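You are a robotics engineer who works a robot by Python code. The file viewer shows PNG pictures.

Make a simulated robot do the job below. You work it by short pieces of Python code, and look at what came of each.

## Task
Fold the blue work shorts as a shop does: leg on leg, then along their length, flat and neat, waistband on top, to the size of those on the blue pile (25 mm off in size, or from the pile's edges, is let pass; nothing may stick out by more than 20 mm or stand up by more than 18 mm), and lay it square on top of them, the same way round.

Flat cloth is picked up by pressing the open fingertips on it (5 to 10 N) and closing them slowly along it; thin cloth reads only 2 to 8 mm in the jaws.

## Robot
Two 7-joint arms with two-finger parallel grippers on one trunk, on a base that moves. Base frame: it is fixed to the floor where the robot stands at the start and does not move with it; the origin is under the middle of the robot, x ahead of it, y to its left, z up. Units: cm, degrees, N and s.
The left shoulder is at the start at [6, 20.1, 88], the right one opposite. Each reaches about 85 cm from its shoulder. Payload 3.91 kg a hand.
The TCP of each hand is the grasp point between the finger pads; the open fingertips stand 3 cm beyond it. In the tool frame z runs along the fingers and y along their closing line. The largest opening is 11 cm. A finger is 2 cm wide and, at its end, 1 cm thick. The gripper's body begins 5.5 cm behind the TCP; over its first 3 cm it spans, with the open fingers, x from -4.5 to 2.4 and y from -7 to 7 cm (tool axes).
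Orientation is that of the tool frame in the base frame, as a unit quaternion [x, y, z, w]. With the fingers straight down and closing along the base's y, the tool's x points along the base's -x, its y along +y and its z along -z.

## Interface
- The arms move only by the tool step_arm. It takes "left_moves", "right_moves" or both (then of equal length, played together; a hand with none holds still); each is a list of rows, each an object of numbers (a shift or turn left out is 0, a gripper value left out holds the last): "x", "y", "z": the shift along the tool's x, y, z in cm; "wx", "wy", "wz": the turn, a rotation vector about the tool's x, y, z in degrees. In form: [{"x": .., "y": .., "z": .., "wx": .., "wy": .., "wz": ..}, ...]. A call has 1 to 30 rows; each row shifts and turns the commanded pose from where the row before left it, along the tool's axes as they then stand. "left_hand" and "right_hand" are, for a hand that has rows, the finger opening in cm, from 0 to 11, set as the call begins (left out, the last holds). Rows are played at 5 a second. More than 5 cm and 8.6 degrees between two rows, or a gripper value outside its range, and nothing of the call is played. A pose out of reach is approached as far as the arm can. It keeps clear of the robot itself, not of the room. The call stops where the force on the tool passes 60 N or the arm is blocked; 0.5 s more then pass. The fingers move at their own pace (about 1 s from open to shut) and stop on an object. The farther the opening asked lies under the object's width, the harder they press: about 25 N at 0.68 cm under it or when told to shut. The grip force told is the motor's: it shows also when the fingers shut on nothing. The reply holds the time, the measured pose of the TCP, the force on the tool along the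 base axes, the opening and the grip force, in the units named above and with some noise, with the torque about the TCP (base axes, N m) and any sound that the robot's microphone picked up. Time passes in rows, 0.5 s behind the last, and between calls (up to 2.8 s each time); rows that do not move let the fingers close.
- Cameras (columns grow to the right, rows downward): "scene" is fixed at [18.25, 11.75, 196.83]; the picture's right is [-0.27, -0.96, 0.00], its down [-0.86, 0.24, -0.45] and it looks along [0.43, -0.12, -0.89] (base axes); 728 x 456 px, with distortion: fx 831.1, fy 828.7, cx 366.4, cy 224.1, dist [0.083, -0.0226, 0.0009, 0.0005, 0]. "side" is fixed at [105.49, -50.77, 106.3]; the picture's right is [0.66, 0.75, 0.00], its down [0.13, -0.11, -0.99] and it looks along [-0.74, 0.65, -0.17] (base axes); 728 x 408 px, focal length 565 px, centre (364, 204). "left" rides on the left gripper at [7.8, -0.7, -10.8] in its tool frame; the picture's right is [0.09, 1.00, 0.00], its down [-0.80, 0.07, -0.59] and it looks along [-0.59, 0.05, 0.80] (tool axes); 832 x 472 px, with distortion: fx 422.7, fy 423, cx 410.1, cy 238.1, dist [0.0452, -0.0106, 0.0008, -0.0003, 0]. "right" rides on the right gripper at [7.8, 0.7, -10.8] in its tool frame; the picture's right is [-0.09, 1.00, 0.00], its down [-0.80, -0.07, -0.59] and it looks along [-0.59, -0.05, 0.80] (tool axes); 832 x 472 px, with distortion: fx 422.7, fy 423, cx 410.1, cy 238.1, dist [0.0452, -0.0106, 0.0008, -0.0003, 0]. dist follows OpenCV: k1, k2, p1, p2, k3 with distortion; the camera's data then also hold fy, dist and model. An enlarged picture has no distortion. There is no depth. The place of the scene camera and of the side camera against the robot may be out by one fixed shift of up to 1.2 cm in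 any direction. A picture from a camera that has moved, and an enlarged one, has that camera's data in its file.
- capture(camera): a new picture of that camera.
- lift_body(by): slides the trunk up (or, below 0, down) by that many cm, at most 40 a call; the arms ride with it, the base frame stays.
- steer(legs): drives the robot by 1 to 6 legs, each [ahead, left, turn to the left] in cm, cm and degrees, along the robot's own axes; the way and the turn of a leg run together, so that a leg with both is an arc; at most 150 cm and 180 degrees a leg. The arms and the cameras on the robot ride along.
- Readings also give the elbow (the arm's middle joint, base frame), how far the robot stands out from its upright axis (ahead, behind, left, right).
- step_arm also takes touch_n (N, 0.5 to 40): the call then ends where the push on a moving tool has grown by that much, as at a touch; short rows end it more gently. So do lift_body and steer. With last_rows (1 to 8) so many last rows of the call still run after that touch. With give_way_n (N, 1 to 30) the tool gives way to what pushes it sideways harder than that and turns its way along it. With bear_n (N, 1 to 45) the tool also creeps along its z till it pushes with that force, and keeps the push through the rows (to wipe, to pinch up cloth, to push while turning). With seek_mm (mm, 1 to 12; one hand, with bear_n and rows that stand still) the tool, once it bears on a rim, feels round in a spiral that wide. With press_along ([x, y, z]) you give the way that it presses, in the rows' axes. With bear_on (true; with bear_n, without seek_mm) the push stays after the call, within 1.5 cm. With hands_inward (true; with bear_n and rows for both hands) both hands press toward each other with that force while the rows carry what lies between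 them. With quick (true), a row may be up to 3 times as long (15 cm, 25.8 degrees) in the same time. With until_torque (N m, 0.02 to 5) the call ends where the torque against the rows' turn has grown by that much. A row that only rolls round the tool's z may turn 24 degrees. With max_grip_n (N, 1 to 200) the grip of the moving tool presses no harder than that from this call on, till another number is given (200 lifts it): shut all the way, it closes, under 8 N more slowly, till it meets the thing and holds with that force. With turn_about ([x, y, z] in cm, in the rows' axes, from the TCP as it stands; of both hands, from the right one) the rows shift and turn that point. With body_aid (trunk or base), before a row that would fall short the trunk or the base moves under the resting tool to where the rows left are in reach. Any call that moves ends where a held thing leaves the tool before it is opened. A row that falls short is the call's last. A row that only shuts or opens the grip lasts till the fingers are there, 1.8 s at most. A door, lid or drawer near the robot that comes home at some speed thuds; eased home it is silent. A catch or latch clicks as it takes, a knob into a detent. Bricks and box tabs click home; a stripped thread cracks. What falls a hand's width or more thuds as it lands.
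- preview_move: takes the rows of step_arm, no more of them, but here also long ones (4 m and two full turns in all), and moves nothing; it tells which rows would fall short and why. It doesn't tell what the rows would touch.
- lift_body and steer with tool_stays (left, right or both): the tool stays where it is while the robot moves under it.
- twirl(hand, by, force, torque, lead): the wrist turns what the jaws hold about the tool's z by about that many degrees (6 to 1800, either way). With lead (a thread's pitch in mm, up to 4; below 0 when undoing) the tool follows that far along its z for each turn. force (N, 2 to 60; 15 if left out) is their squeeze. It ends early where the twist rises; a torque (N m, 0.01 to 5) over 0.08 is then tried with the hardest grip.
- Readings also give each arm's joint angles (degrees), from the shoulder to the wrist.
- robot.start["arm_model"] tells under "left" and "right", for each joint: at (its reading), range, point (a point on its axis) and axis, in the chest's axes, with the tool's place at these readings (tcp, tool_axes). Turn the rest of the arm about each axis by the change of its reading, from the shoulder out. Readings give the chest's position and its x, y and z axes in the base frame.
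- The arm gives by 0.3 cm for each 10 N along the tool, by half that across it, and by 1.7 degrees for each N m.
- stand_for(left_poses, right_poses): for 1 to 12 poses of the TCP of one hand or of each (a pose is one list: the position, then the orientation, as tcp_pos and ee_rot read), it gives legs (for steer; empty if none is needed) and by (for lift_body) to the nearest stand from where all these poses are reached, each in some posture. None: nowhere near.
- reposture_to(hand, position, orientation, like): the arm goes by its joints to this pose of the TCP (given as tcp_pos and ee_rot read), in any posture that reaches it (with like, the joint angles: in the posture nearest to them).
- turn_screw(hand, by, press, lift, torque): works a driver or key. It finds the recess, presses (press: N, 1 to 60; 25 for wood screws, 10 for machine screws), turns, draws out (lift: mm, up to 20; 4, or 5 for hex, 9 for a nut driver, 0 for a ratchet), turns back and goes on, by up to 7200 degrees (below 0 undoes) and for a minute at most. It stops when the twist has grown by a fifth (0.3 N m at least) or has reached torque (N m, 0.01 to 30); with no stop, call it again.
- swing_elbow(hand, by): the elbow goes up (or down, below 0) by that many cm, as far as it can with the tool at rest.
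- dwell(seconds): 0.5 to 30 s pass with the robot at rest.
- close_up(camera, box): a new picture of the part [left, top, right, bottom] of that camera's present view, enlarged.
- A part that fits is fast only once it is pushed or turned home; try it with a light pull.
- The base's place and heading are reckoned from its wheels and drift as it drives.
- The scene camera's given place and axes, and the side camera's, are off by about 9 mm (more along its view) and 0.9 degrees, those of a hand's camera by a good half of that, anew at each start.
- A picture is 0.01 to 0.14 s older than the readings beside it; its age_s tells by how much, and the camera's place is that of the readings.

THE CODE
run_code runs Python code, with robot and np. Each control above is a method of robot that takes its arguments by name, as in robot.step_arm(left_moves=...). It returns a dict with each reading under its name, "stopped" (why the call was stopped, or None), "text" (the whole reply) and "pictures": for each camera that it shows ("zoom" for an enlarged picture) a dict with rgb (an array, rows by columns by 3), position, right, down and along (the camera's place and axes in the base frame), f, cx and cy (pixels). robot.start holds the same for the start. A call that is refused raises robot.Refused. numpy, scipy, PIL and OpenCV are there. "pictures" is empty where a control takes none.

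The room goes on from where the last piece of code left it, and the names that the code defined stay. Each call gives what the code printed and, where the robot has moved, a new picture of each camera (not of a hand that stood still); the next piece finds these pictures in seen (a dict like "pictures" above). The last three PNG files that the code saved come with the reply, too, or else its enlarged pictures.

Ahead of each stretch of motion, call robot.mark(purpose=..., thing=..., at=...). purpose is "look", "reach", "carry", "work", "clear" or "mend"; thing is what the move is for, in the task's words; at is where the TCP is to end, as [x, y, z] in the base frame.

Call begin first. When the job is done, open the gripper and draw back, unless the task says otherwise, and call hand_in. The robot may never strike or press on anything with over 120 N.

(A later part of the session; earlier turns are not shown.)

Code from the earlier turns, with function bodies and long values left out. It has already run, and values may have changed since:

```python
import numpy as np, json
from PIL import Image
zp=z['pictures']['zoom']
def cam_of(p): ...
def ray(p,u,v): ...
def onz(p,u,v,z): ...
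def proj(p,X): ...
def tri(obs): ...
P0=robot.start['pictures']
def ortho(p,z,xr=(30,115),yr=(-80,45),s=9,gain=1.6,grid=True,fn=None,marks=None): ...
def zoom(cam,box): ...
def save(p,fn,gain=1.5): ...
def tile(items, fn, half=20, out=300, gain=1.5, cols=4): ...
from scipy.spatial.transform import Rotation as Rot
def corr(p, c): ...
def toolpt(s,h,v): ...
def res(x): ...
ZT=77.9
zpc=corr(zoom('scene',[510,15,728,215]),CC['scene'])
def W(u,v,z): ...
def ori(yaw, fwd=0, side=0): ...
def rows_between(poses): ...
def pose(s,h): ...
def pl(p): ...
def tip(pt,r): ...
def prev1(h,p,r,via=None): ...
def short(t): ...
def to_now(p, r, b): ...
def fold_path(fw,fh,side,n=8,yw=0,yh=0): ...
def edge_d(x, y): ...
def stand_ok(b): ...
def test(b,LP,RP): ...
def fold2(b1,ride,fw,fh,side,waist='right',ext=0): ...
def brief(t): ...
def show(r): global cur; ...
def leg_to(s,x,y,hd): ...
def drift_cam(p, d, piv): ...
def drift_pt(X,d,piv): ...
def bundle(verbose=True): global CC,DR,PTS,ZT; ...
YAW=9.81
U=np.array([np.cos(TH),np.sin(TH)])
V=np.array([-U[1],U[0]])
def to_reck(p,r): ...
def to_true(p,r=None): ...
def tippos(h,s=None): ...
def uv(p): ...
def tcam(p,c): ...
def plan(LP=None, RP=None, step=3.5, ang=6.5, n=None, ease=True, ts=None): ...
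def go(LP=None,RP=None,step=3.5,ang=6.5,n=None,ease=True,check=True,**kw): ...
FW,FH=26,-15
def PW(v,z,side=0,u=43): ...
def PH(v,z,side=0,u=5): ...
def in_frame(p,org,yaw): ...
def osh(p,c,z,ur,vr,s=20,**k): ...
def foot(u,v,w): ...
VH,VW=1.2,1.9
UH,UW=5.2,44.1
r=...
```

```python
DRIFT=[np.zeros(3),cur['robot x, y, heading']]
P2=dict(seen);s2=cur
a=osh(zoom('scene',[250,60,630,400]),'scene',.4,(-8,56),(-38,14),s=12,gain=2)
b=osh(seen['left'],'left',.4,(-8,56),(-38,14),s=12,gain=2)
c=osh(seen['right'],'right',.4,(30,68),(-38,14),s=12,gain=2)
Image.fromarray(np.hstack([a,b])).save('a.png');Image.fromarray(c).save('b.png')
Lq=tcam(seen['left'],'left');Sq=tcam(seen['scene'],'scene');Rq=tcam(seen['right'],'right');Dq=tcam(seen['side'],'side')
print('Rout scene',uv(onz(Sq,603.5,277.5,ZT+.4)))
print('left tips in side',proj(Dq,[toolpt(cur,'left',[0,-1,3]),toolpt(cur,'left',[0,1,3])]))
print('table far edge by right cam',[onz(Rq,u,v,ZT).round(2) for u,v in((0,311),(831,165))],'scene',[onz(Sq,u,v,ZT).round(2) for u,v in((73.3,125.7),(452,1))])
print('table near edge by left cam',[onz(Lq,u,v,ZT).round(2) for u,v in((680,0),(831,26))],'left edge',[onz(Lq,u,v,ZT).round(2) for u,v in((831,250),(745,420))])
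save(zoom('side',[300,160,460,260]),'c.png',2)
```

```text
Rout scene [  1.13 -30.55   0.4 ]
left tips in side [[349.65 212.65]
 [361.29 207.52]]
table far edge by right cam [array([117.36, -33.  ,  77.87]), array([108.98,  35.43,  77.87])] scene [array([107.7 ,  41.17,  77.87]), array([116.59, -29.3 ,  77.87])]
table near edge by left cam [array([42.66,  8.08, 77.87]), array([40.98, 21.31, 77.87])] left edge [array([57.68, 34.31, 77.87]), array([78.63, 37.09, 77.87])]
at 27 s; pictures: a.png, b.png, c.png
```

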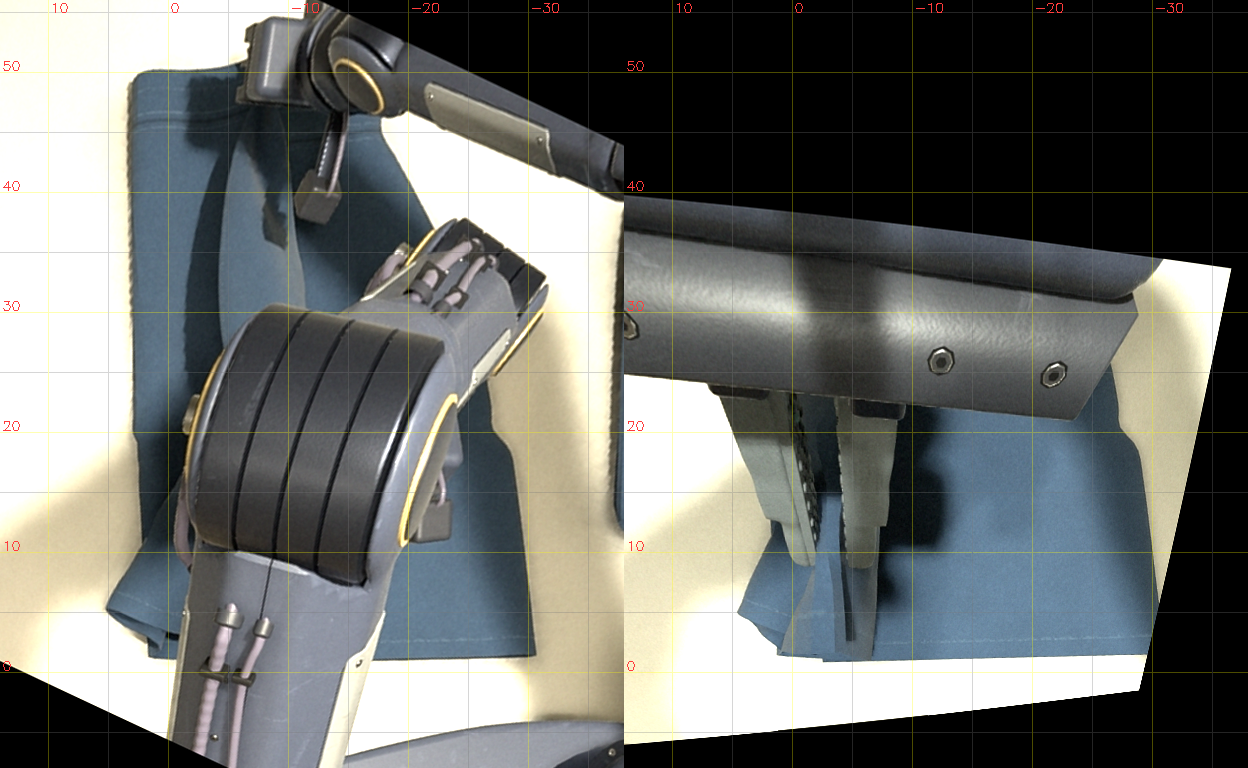

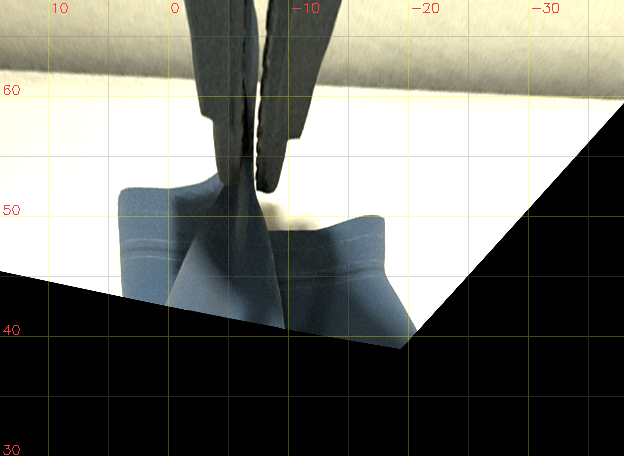

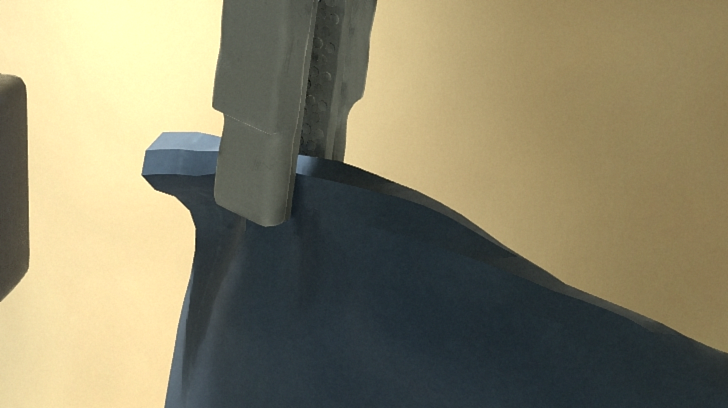

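```python
UH,UW=5.8,44.9
for side in (28,22,16):
    LP=[PH(-15.5,10.5,side*.6,5.5),PH(-21,4.6,side*.9,UH),PH(-22.8,2.0,side,UH)]
    RP=[PW(-9.3,5.6,side*.6,44.4),PW(-10.9,3.4,side*.9,UW),PW(-11.6,2.2,side,UW)]
    mv=plan(LP+[PH(-30,2.2,side,UH),PH(-32,8,side,UH)],RP+[PW(-19,2.4,side,UW),PW(-21,8,side,UW)])
    t=robot.preview_move(**mv)['text'];print(side,brief(short(t)))
    if 'every row' in t: break
SIDE=side
if 'every row' in t:
    r=go(LP,RP,step=1.8)
    print(uv(tippos('left')),uv(tippos('right')))
```

```text
28 every row is in reach
t 30.9 stopped None base [27.95, -26.64, 23.5] chest [28.6, -27.18, 110.85]
  left tcp [61.76, -27.26, 82.43] tip [ 60.77 -26.07  79.86] F [2.2, 1.9, -0.7] gap 1.03 21.1 j [-53.8, 84.1, -0.3, 72.0, -20.1, 72.6, 60.4]
  right tcp [96.23, -9.91, 82.43] tip [97.31 -8.44 80.05] F [-1.0, -0.8, 0.7] gap 0.63 4.5 j [7.3, 70.9, 10.5, 68.7, -32.1, 10.5, 37.4]
   ["left joints allow a turn about the tool's z of: [250.0, -130.0]", "right joints allow a turn about the tool's z of: [210.0, -230.0]"]
[  5.91 -22.55   1.99] [ 44.92 -11.41   2.17]
at 31 s; pictures: scene, right, left, side
```

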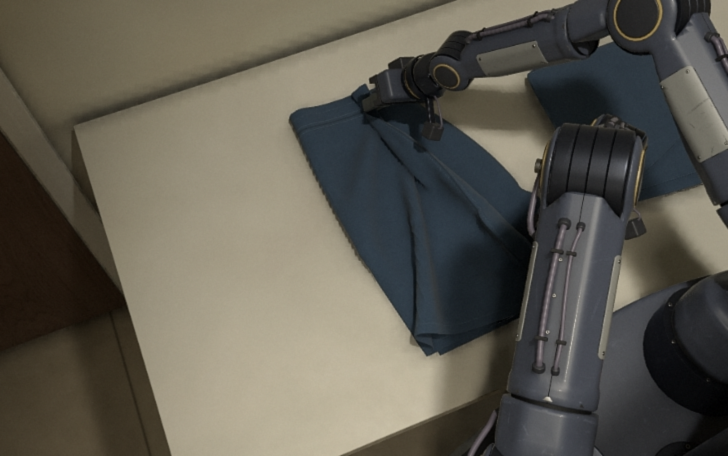

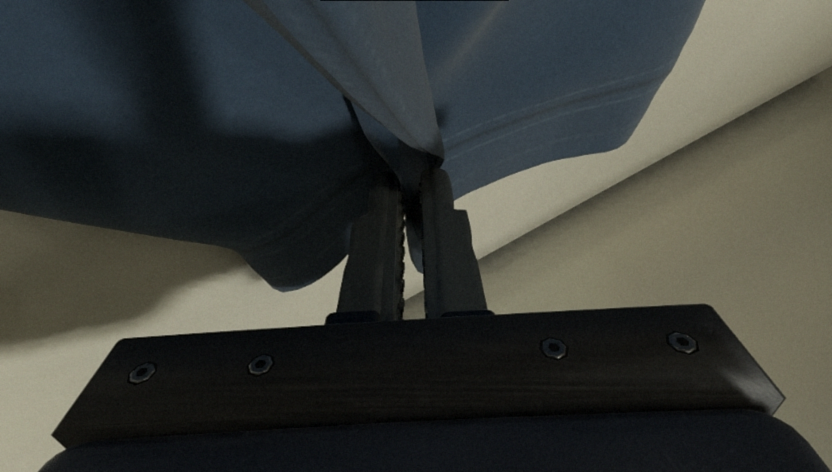

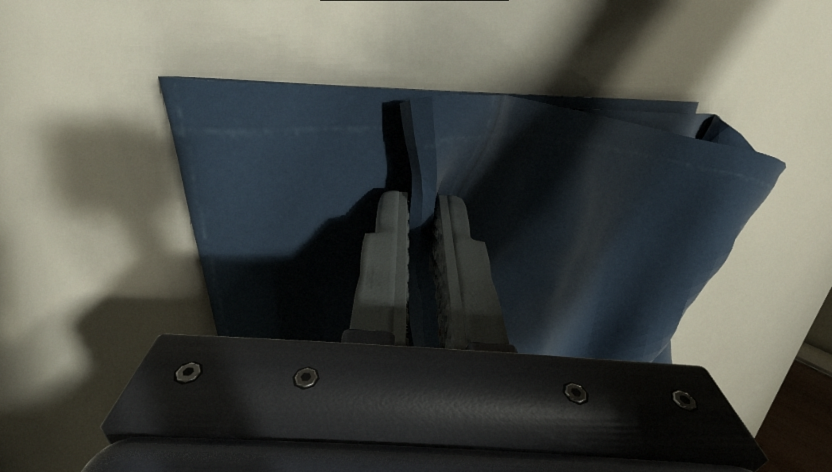

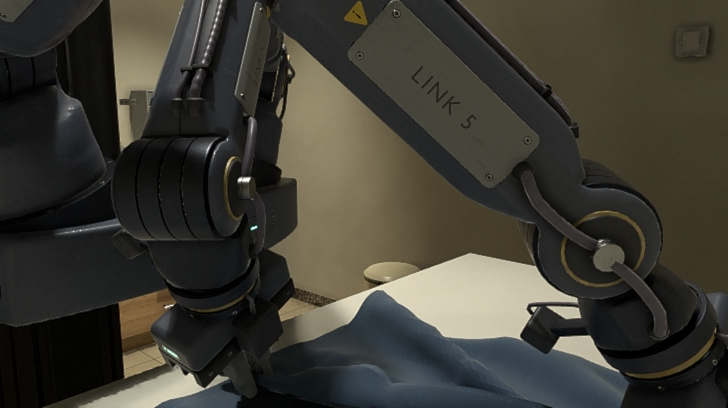

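```python
osh(zoom('scene',[270,70,560,370]),'scene',1,(-4,56),(-38,10),s=16,gain=2.6,fn='a.png')
save(zoom('left',[560,60,832,260]),'b.png',2)
save(zoom('side',[240,260,620,408]),'c.png',2.2)
```

```text
at 31 s; pictures: a.png, b.png, c.png
```

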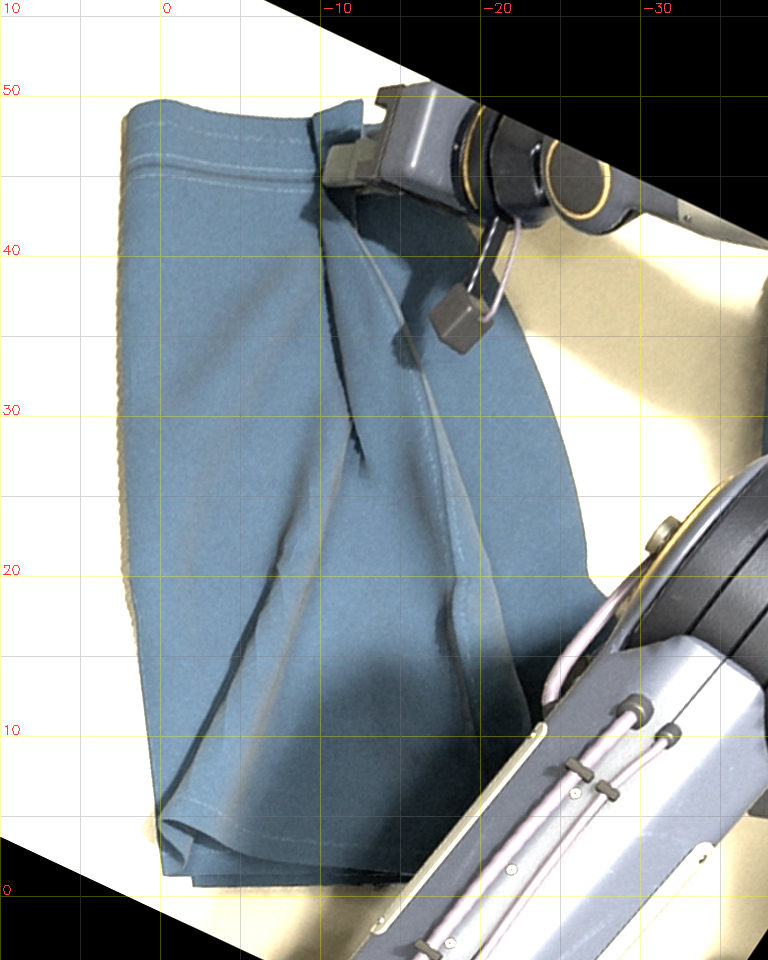

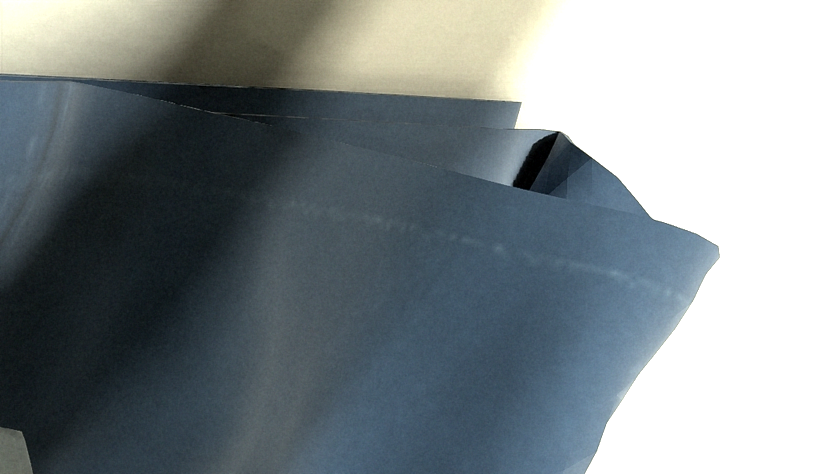

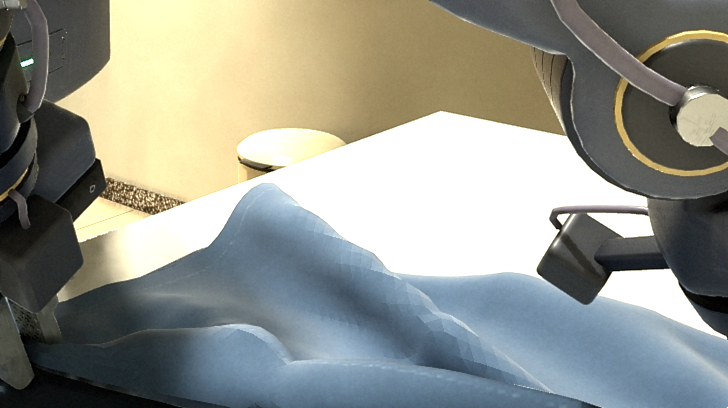

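```python
r=go([PH(-24.9,2.1,24,5.5)],[PW(-13.1,2.3,26,44.7)],step=.8)
r=go([PH(-25.2,2.2,14,5.5)],[PW(-14.6,2.6,22,44.7)],n=5,left_hand=4.5,right_hand=4,max_grip_n=200)
osh(zoom('scene',[270,70,560,370]),'scene',1,(-4,56),(-38,10),s=16,gain=2.6,fn='a.png')
save(zoom('side',[150,250,728,408]),'c.png',2.2)
```

```text
t 32.0 stopped None base [27.95, -26.64, 23.5] chest [28.61, -27.21, 110.85]
  left tcp [61.7, -29.55, 82.64] tip [ 60.74 -28.51  79.99] F [2.8, 2.4, -0.4] gap 0.97 19.7 j [-54.3, 83.9, 1.4, 71.1, -19.0, 71.2, 60.3]
  right tcp [96.29, -11.59, 82.63] tip [ 97.38 -10.18  80.22] F [-1.7, -1.3, 0.1] gap 0.63 5.3 j [7.9, 69.1, 9.5, 70.8, -32.1, 10.4, 37.3]
   ["left joints allow a turn about the tool's z of: [250.0, -130.0]", "right joints allow a turn about the tool's z of: [200.0, -240.0]"]
t 34.1 stopped None base [27.95, -26.64, 23.5] chest [28.6, -27.18, 110.85]
  left tcp [61.6, -29.24, 82.97] tip [ 60.69 -28.67  80.17] F [0.4, -0.1, -0.3] gap 4.47 0.0 j [-49.6, 78.8, 3.8, 78.7, -18.4, 61.3, 56.6]
  right tcp [96.41, -12.64, 82.96] tip [ 97.55 -11.44  80.46] F [0.7, -0.4, 0.3] gap 4.04 0.0 j [3.8, 67.7, 3.5, 71.5, -32.3, 11.6, 39.8]
   ["left joints allow a turn about the tool's z of: [250.0, -150.0]", "right joints allow a turn about the tool's z of: [200.0, -240.0]"]
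at 34 s; pictures: scene, right, left, side, a.png, c.png
```

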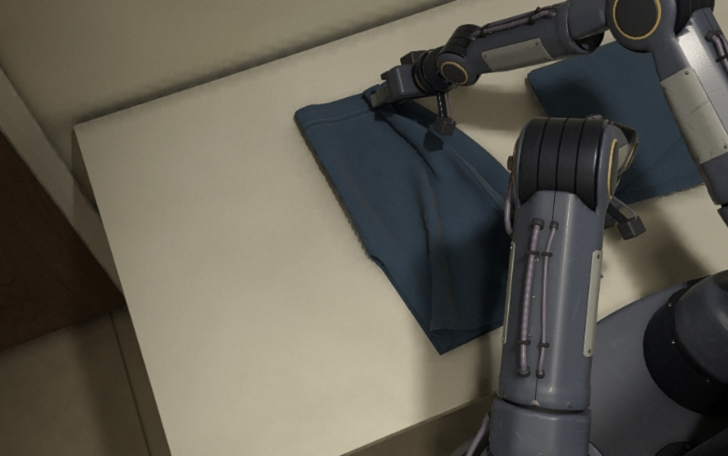

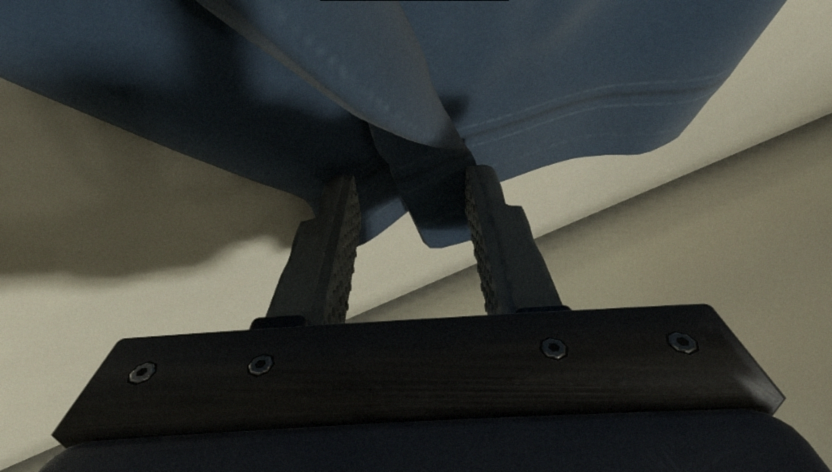

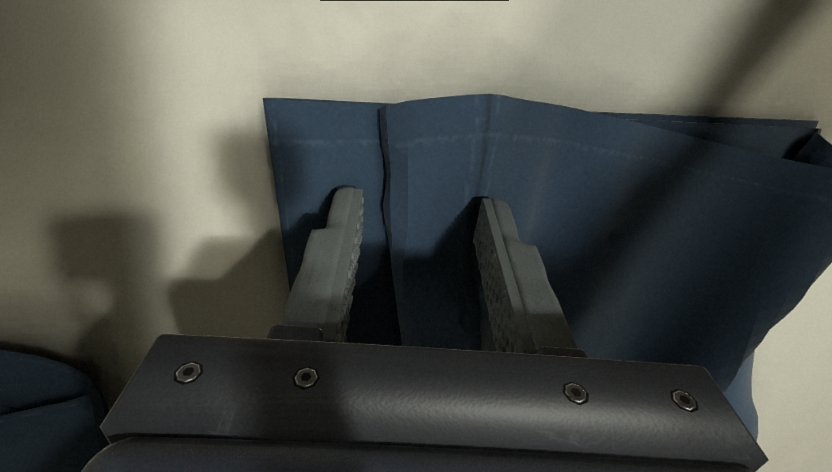

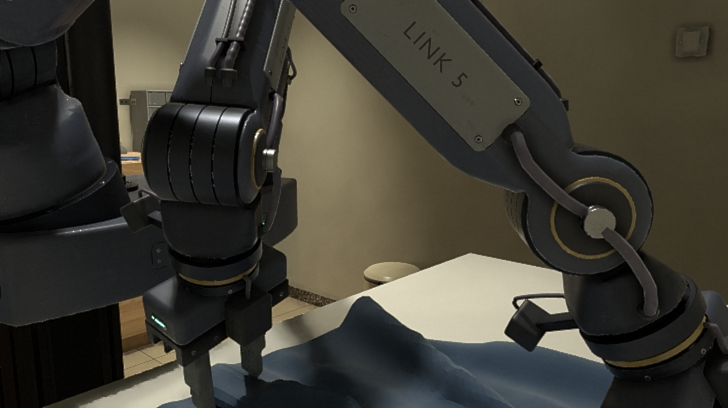

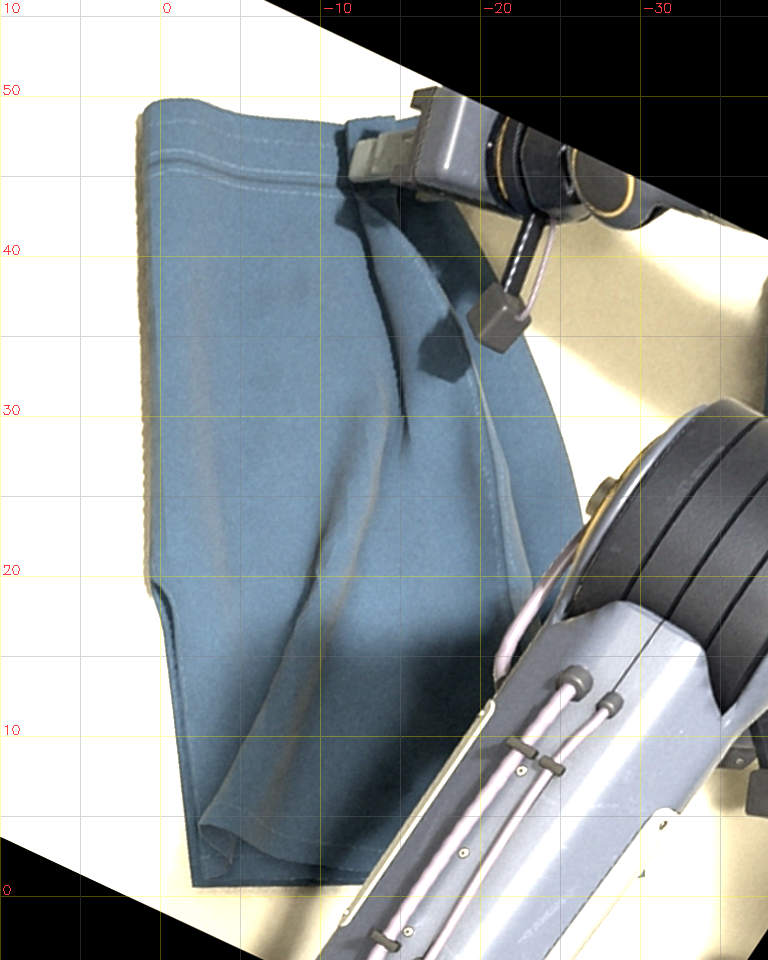

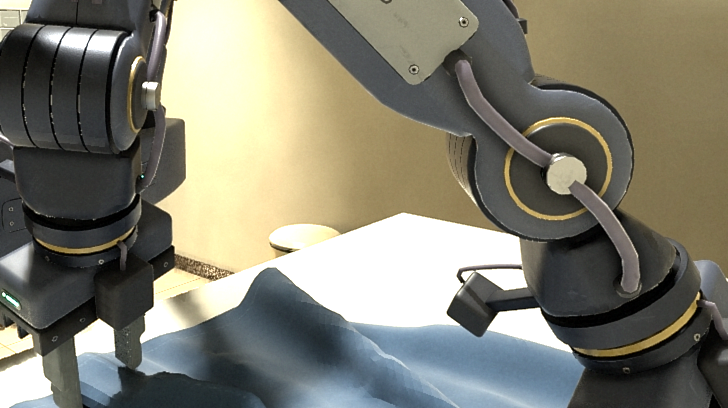

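```python
save(zoom('right',[300,70,560,270]),'a.png',3)
Lq=tcam(seen['left'],'left');Rq=tcam(seen['right'],'right')
osh(seen['left'],'left',1.2,(-3,15),(-36,2),s=28,gain=2.2,fn='b.png')
save(zoom('scene',[350,70,470,170]),'c.png',3)
print(uv(tippos('left')),uv(tippos('right')))
for h,g in (('left',4.47),('right',4.04)):
    print(h,[uv(toolpt(cur,h,[x,y*g/2,3])) for y in (1,-1) for x in (1,-1)])
```

```text
[  5.4  -25.11   2.29] [ 44.65 -14.41   2.58]
left [array([  4.44, -23.01,   3.1 ]), array([  6.37, -22.88,   2.58]), array([  4.42, -27.34,   2.  ]), array([  6.35, -27.21,   1.49])]
right [array([ 43.75, -12.36,   2.92]), array([ 45.55, -12.69,   3.74]), array([ 43.74, -16.12,   1.43]), array([ 45.54, -16.45,   2.25])]
at 34 s; pictures: a.png, b.png, c.png
```

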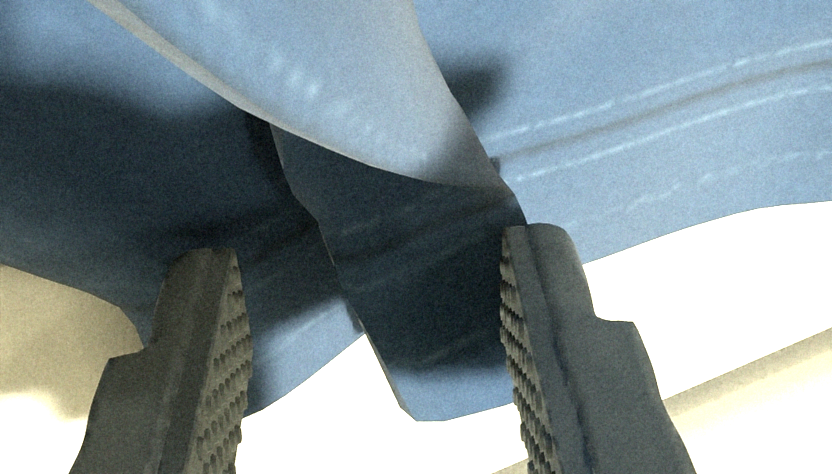

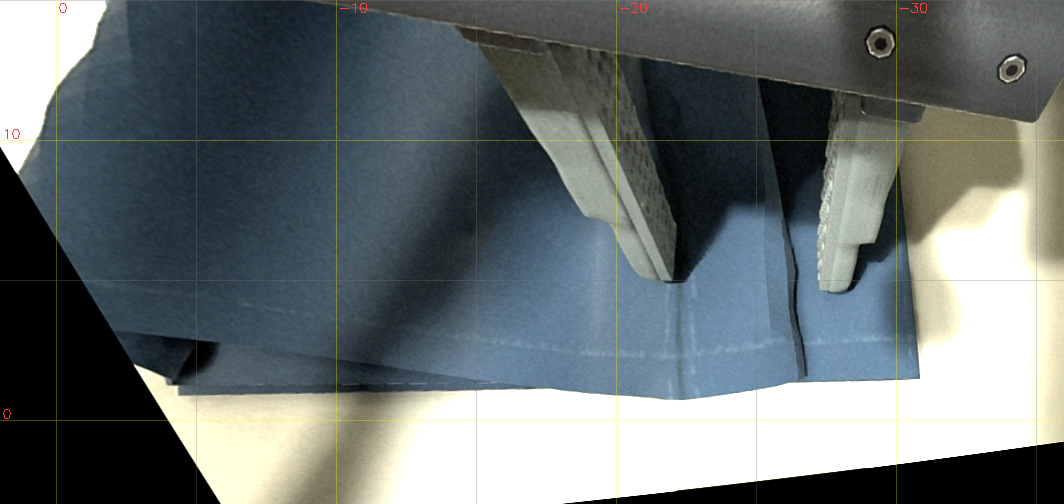

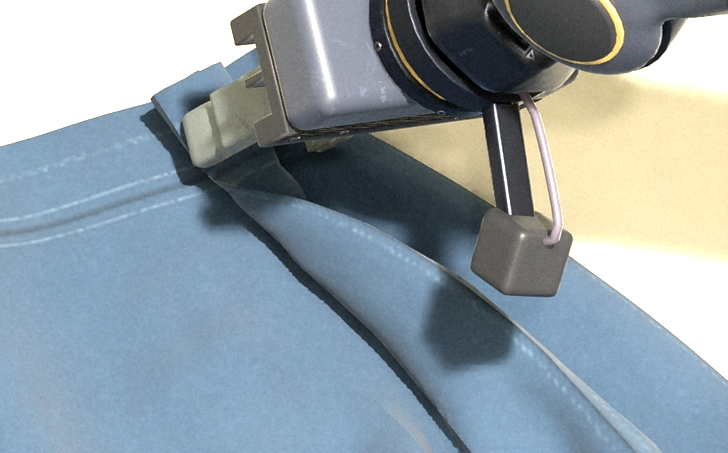

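```python
def at_pt(pt,r,tp): return (np.array(pt)-r.apply(tp),r)
tpH=[-1,4.47/2+.6,3];tpW=[1,4.04/2+.6,3]
rH=ori(YAW,FH,-12);rW=ori(YAW,FW,-12)
robot.mark(purpose='work',thing='blue work shorts: stroke the side seam flat',at=[float(t) for t in at_pt(W(6,-30,ZT+.7),rH,tpH)[0]])
LP=[at_pt(W(6.2,-21.6,ZT+2.4),ori(YAW,FH,-6),tpH),at_pt(W(6,-21.3,ZT+1.2),rH,tpH)]
RP=[at_pt(W(45.2,-12.3,ZT+3.0),ori(YAW,FW,-6),tpW),at_pt(W(45.5,-12.6,ZT+1.6),rW,tpW)]
mv=plan(LP+[at_pt(W(6,-30,ZT+.7),rH,tpH)],RP+[at_pt(W(45.5,-19.5,ZT+.7),rW,tpW)]);t=robot.preview_move(**mv)['text'];print(t)
if 'every row' in t:
    r=go(LP,RP,step=1.5,ang=6)
    r=robot.step_arm(left_moves=[dict(z=0)]*5,right_moves=[dict(z=0)]*5,bear_n=3);show(r)
    print(uv(toolpt(cur,'left',tpH)),uv(toolpt(cur,'right',tpW)))
```

```text
every row is in reach
t 36.6 stopped None base [27.95, -26.64, 23.5] chest [28.59, -27.11, 110.85]
  left tcp [60.88, -26.85, 82.58] tip [ 60.24 -27.58  79.74] F [0.5, -0.9, -0.2] gap 4.47 0.1 j [-30.7, 70.3, 11.8, 97.1, -17.8, 34.9, 41.0]
  right tcp [97.99, -11.49, 83.09] tip [ 99.38 -11.81  80.45] F [-0.4, 0.2, 0.8] gap 4.04 0.1 j [-16.7, 79.4, -18.2, 52.5, -37.4, 39.5, 49.5]
   ["left joints allow a turn about the tool's z of: [250.0, -180.0]", "right joints allow a turn about the tool's z of: [100.0, -230.0]"]
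t 37.9 stopped None base [27.95, -26.64, 23.5] chest [28.58, -27.1, 110.85]
  left tcp [60.79, -27.03, 82.16] tip [ 60.15 -27.76  79.32] F [0.5, -0.3, 2.2] gap 4.47 0.1 j [-31.0, 71.0, 11.6, 97.0, -17.9, 34.4, 41.2]
  right tcp [98.23, -11.54, 82.73] tip [ 99.62 -11.86  80.09] F [-0.2, 0.0, 0.8] gap 4.04 0.0 j [-16.2, 80.0, -18.1, 51.6, -37.3, 39.6, 49.2]
   ["left joints allow a turn about the tool's z of: [250.0, -180.0]", "right joints allow a turn about the tool's z of: [100.0, -230.0]"]
[  6.   -21.4    0.61] [ 45.72 -12.7    1.25]
at 38 s; pictures: scene, right, left, side
```

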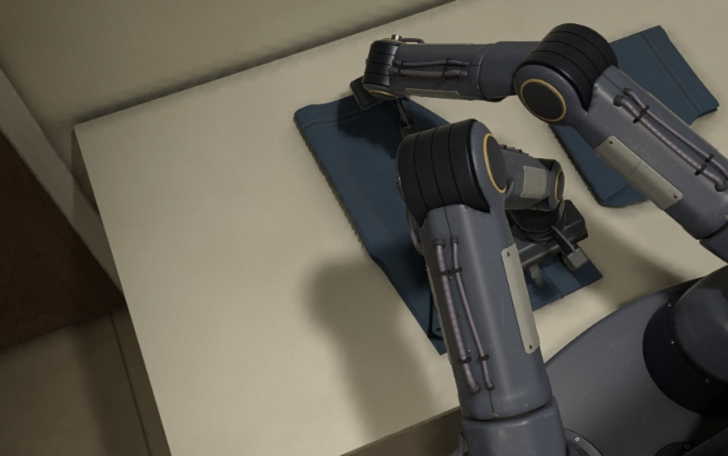

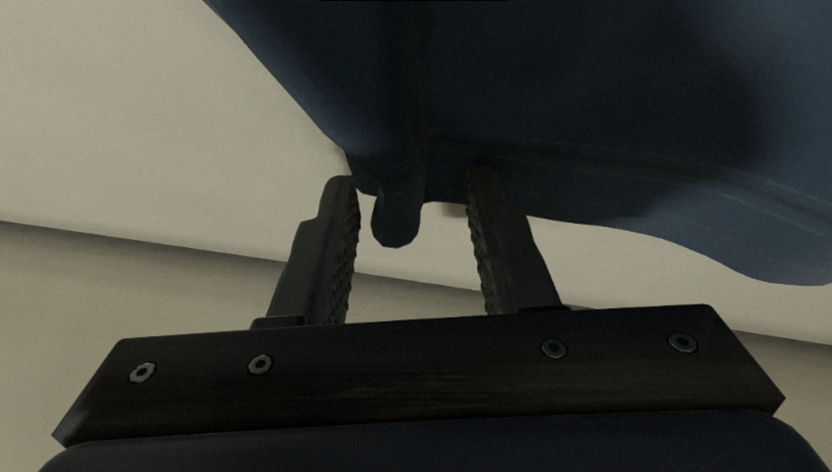

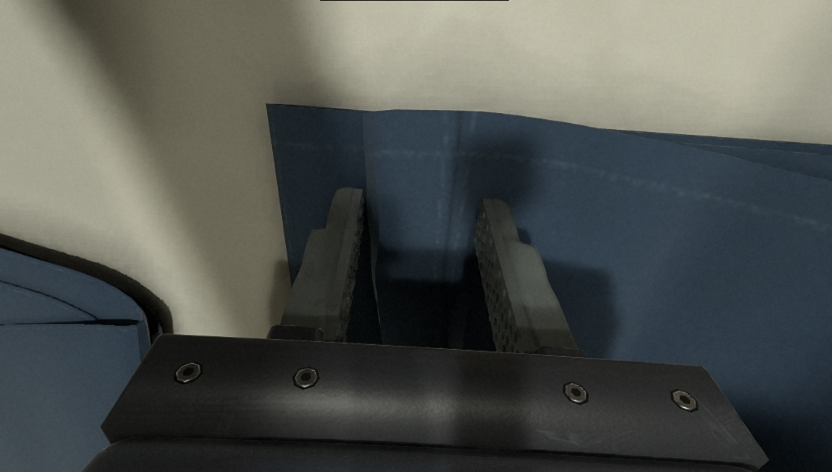

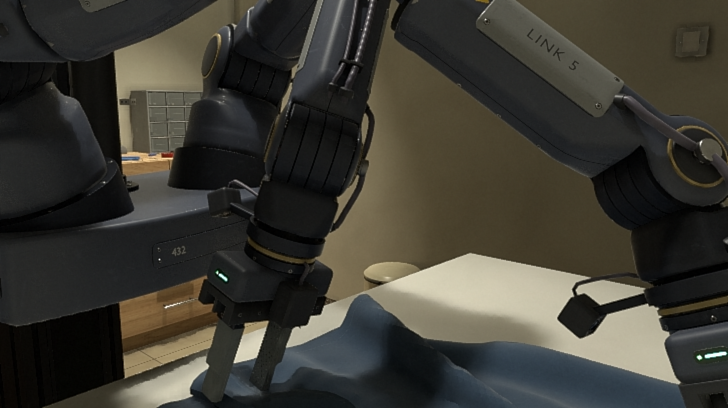

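```python
def slide_rows(h,dvec,n):
    r=Rot.from_quat(cur[h+'_ee_rot']);d=r.inv().apply(np.array(dvec,float))/n
    return [dict(x=float(d[0]),y=float(d[1]),z=float(d[2]))]*n
r=robot.step_arm(left_moves=slide_rows('left',np.r_[-8.4*V-.4*U,0],14),bear_n=3.2);show(r)
print(uv(toolpt(cur,'left',tpH)))
r=go(None,[at_pt(W(45.9,-16,ZT+1.3),rW,tpW),at_pt(W(46,-19.3,ZT+1.5),rW,tpW)],step=1.)
```

```text
t 41.2 stopped None base [27.95, -26.64, 23.5] chest [28.59, -27.12, 110.8]
  left tcp [61.91, -35.44, 82.18] tip [ 61.27 -36.17  79.34] F [-0.1, -0.9, -0.1] gap 4.47 0.0 j [-36.7, 78.5, 18.7, 85.4, -23.6, 40.1, 52.7]
  right tcp [98.21, -11.58, 82.72] tip [ 99.6  -11.9   80.08] F [-0.2, 0.2, 0.7] gap 4.04 0.0 j [-16.3, 79.9, -18.1, 51.8, -37.3, 39.5, 49.2]
   ["left joints allow a turn about the tool's z of: [250.0, 0.0]"]
[  5.67 -29.88   0.63]
t 43.6 stopped None base [27.95, -26.64, 23.5] chest [28.59, -27.15, 110.8]
  left tcp [61.9, -35.47, 82.16] tip [ 61.26 -36.2   79.32] F [0.3, -0.5, 0.2] gap 4.47 0.4 j [-36.7, 78.5, 18.7, 85.5, -23.5, 40.0, 52.6]
  right tcp [99.6, -17.98, 83.01] tip [100.98 -18.32  80.37] F [-0.1, 0.0, 0.4] gap 4.04 0.1 j [-12.3, 74.4, -19.8, 60.1, -38.5, 33.3, 46.6]
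   ["right joints allow a turn about the tool's z of: [90.0, -230.0]"]
at 44 s; pictures: scene, right, left, side
```

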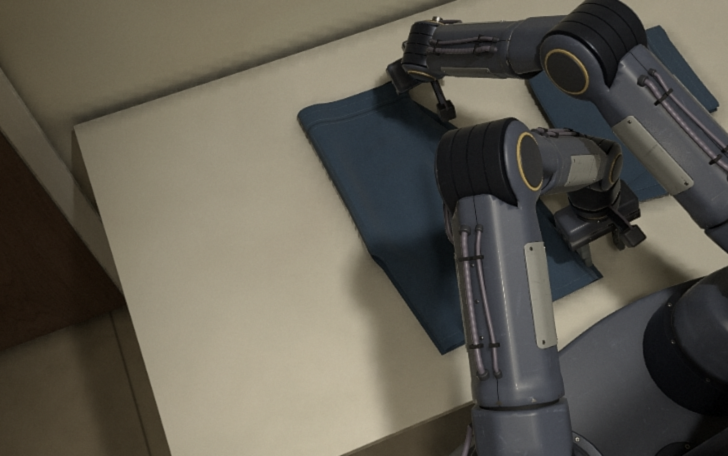

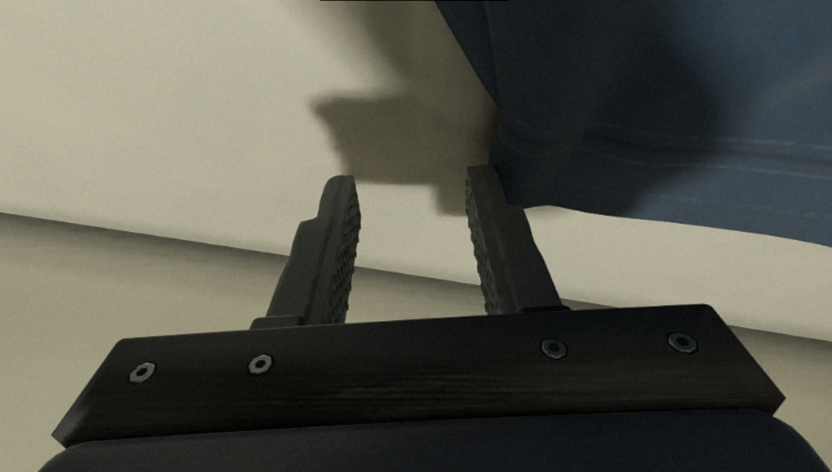

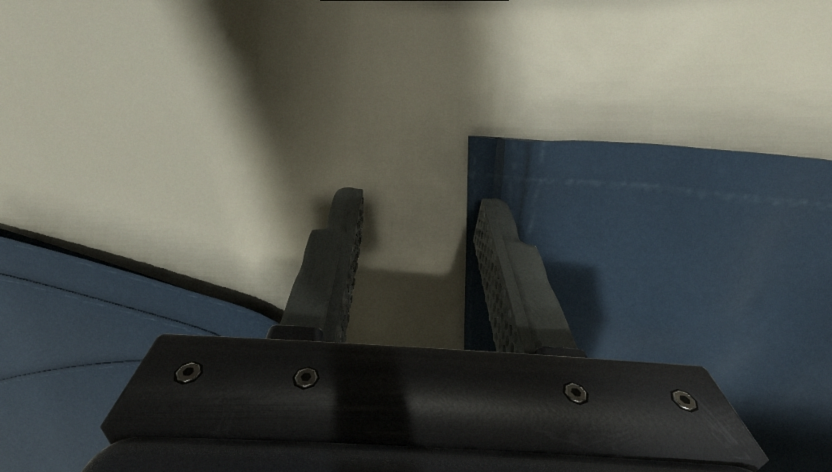

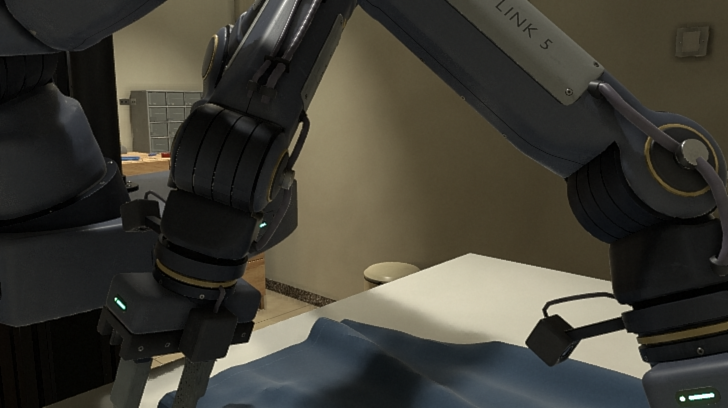

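```python
PSI=YAW+90
def PT(u,v,z,yaw=PSI,fwd=0,side=0): return tip(W(u,v,ZT+z),ori(yaw,fwd,side))
robot.mark(purpose='reach',thing='blue work shorts, both ends of the middle fold line',at=[float(t) for t in PT(23,-.5,1)[0]])
LP=[PT(6,-32,6,YAW+5,-14,-10),PT(13,-14,15,YAW+45,-7,-4),PT(22,-.5,16,PSI,0,0)]
RP=[PT(45.5,-22.5,7,YAW+5,24,-10),PT(37,-27,16,YAW+45,12,-5),PT(23,-29,20,PSI,0,0)]
r=go(LP,RP,step=3.5,ang=6.5,left_hand=6.5,right_hand=6.5)
```

```text
t 48.3 stopped None base [27.95, -26.64, 23.5] chest [28.54, -27.15, 110.87]
  left tcp [72.73, -1.52, 96.82] tip [72.72 -1.52 93.82] F [0.4, -0.2, 0.1] gap 6.46 0.0 j [-27.9, 48.1, -13.5, 86.5, -11.3, 53.1, 102.3]
  right tcp [78.62, -29.47, 100.82] tip [ 78.62 -29.47  97.82] F [0.0, 0.3, -0.1] gap 6.53 0.1 j [11.9, 27.2, 18.9, 103.2, -34.4, 57.6, -50.6]
   ["left joints allow a turn about the tool's z of: [310.0, -120.0]", "right joints allow a turn about the tool's z of: [300.0, -140.0]"]
at 48 s; pictures: scene, right, left, side
```

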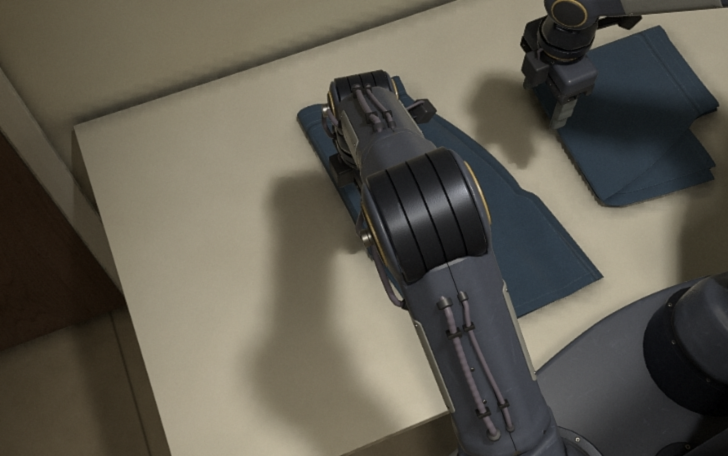

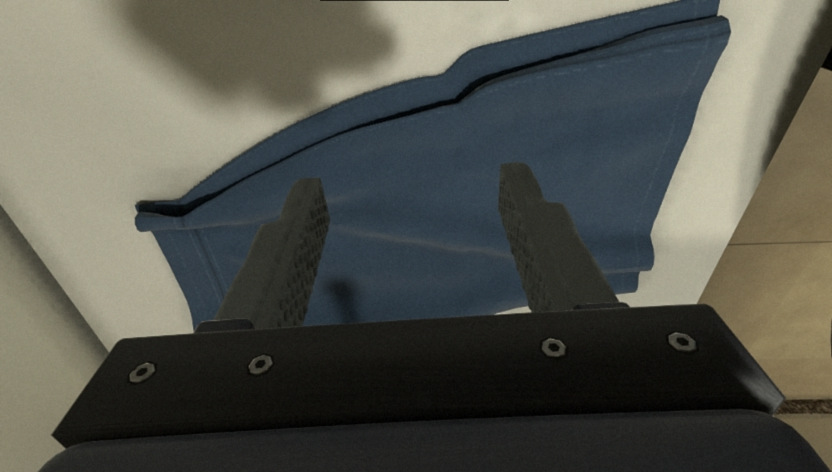

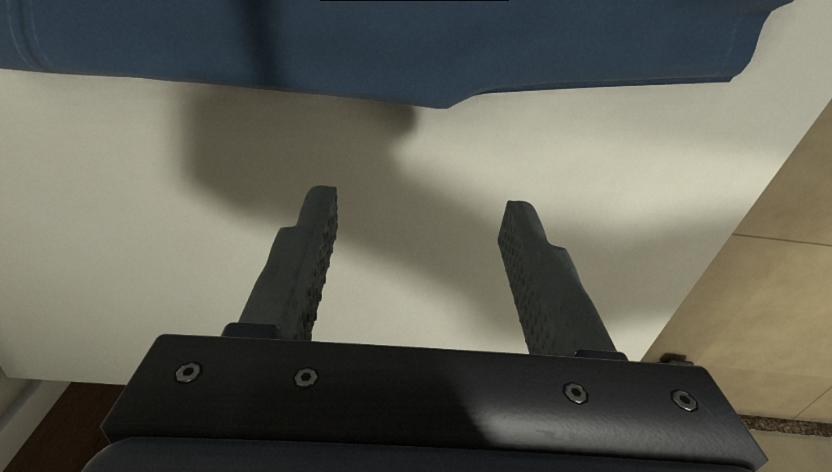

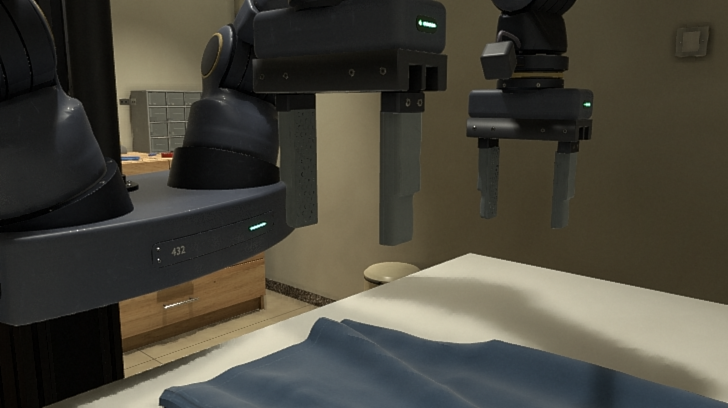

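```python
a=osh(seen['right'],'right',.6,(-3,53),(-35,6),s=16,gain=2.2)
b=osh(seen['left'],'left',.8,(-3,53),(-12,6),s=16,gain=2.2)
c=osh(zoom('scene',[280,60,630,370]),'scene',.6,(-3,53),(-35,-5),s=16,gain=2.4)
Image.fromarray(np.hstack([b,a,c])).save('a.png')
save(zoom('side',[140,280,728,408]),'b.png',2.2)
save(zoom('right',[330,0,750,200]),'c.png',2.2)
```

```text
at 48 s; pictures: a.png, b.png, c.png
```

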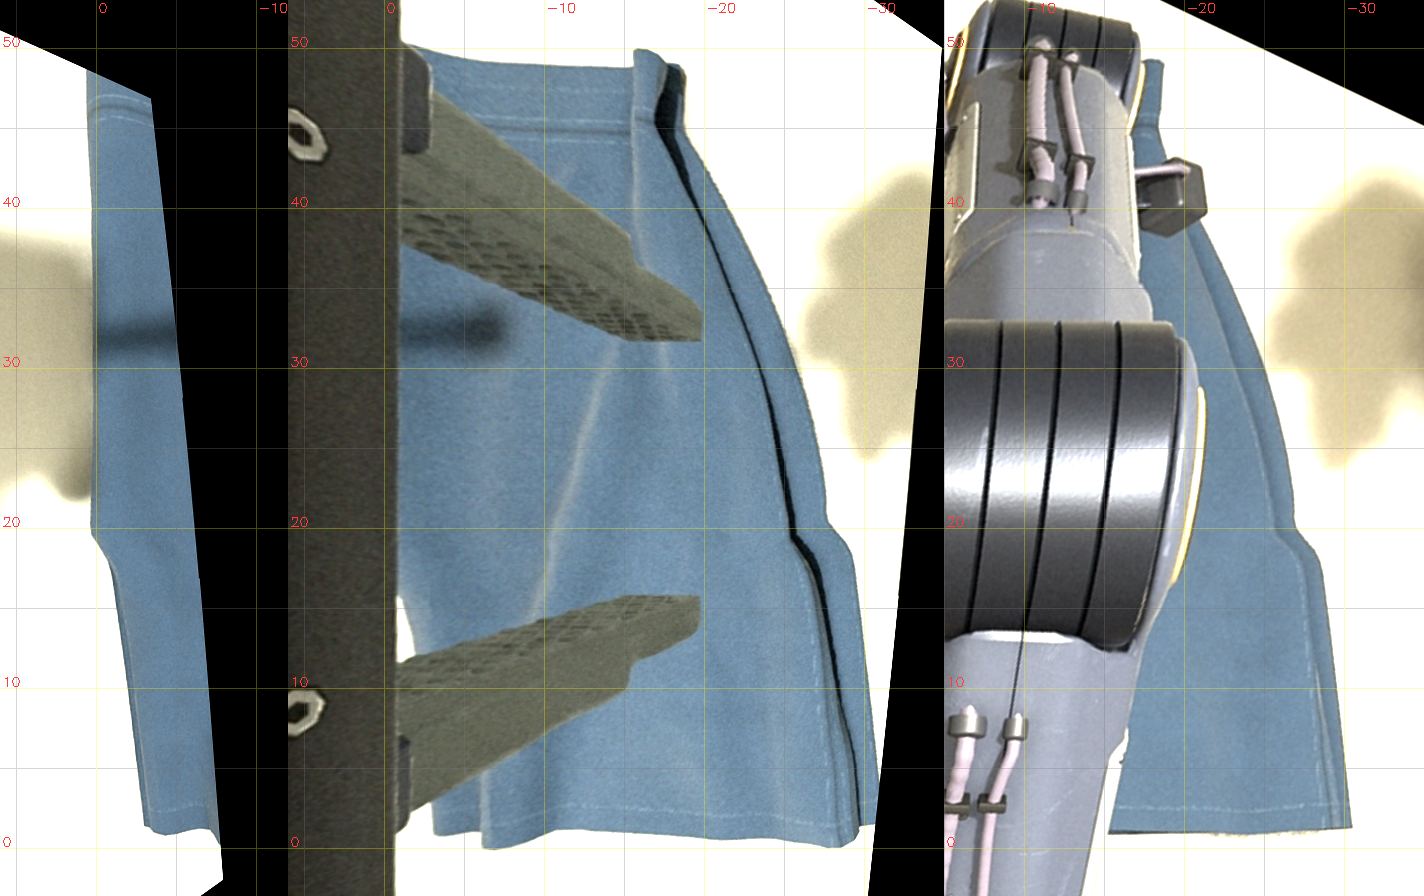

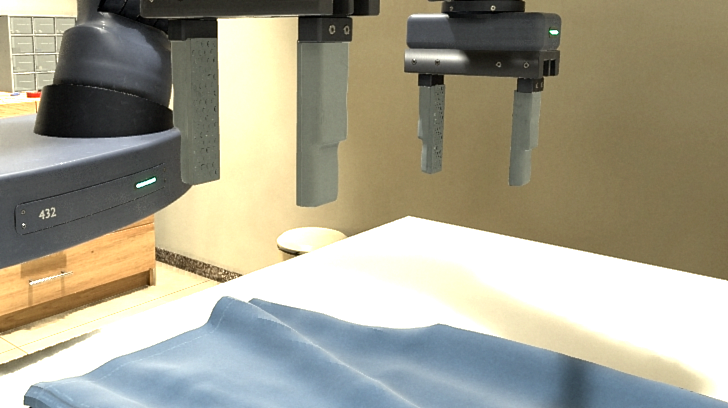

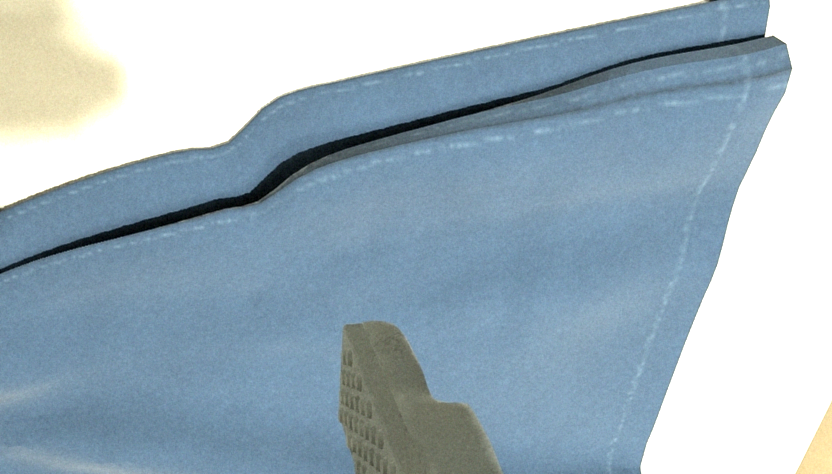

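```python
Sq=tcam(P0['scene'],'scene');Dq=tcam(seen['side'],'side');Rq=tcam(seen['right'],'right');Lq=tcam(seen['left'],'left')
print('tent at hem',[uv(t) if i==0 else t for i,t in enumerate(tri([(Dq,321,318),(Rq,652,267)]))])
print('crotch crease',[uv(t) if i==0 else t for i,t in enumerate(tri([(Dq,494,340),(Lq,446,108)]))])
print('top inseam corner',[uv(t) if i==0 else t for i,t in enumerate(tri([(Dq,343,319),(Lq,731,81),(Rq,636,291)]))])
zq=corr(zpc,np.zeros(6));zq=tcam(zp,'scene')
def Pp(u,v,z): return onz(zq,u,v,ZT+z)
pc={'foldfar':Pp(309,147,2.5),'faredge0':Pp(322,137,2.9),'waistfar':Pp(565,52,2.9),'waistnear':Pp(679,211,2.9),'foldnear':Pp(457,393,2.6),'hem1':Pp(674,328,2.1),'hem2':Pp(671,354,1.7),'side':Pp(500,405,1.7)}
for k,v in pc.items(): print(k,v)
d=pc['waistfar']-pc['faredge0'];e=pc['foldfar']-pc['foldnear']
print('angles',np.degrees(np.arctan2(d[0],-d[1])),np.degrees(np.arctan2(e[1],e[0])))
PY=6.8;PO=pc['foldfar'][:2]
def ab(p):
    q=np.array(p)[:2]-PO;c,s=np.cos(np.radians(PY)),np.sin(np.radians(PY));return np.array([q[0]*c+q[1]*s,-q[0]*s+q[1]*c]+([p[2]-ZT] if len(p)>2 else []))
for k,v in pc.items(): print(k,ab(v))
ortho(in_frame(tcam(zp,'scene'),PO,PY),ZT+2.6,xr=(-35,5),yr=(-32,6),s=20,gain=2,fn='a.png')
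```

```text
tent at hem [array([ 1.7 , -8.98,  3.34]), [0.02, 0.02]]
crotch crease [array([19.64, -0.47,  2.73]), [0.26, 0.26]]
top inseam corner [array([ 0.75, -3.3 ,  0.88]), [0.61, 0.54, 0.13]]
foldfar [ 95.36 -35.93  80.37]
faredge0 [ 95.8  -37.22  80.77]
waistfar [ 98.77 -61.35  80.77]
waistnear [ 80.38 -63.6   80.77]
foldnear [ 69.19 -38.97  80.47]
hem1 [ 70.32 -58.64  79.97]
hem2 [ 68.3  -57.57  79.57]
side [ 67.64 -42.28  79.57]
angles 7.024709689919719 6.640136140244847
foldfar [0.  0.  2.5]
faredge0 [ 0.28 -1.34  2.9 ]
waistfar [  0.38 -25.65   2.9 ]
waistnear [-18.16 -25.71   2.9 ]
foldnear [-26.34   0.07   2.6 ]
hem1 [-27.56 -19.59   2.1 ]
hem2 [-29.43 -18.29   1.7 ]
side [-28.28  -3.02   1.7 ]
at 48 s; pictures: a.png
```

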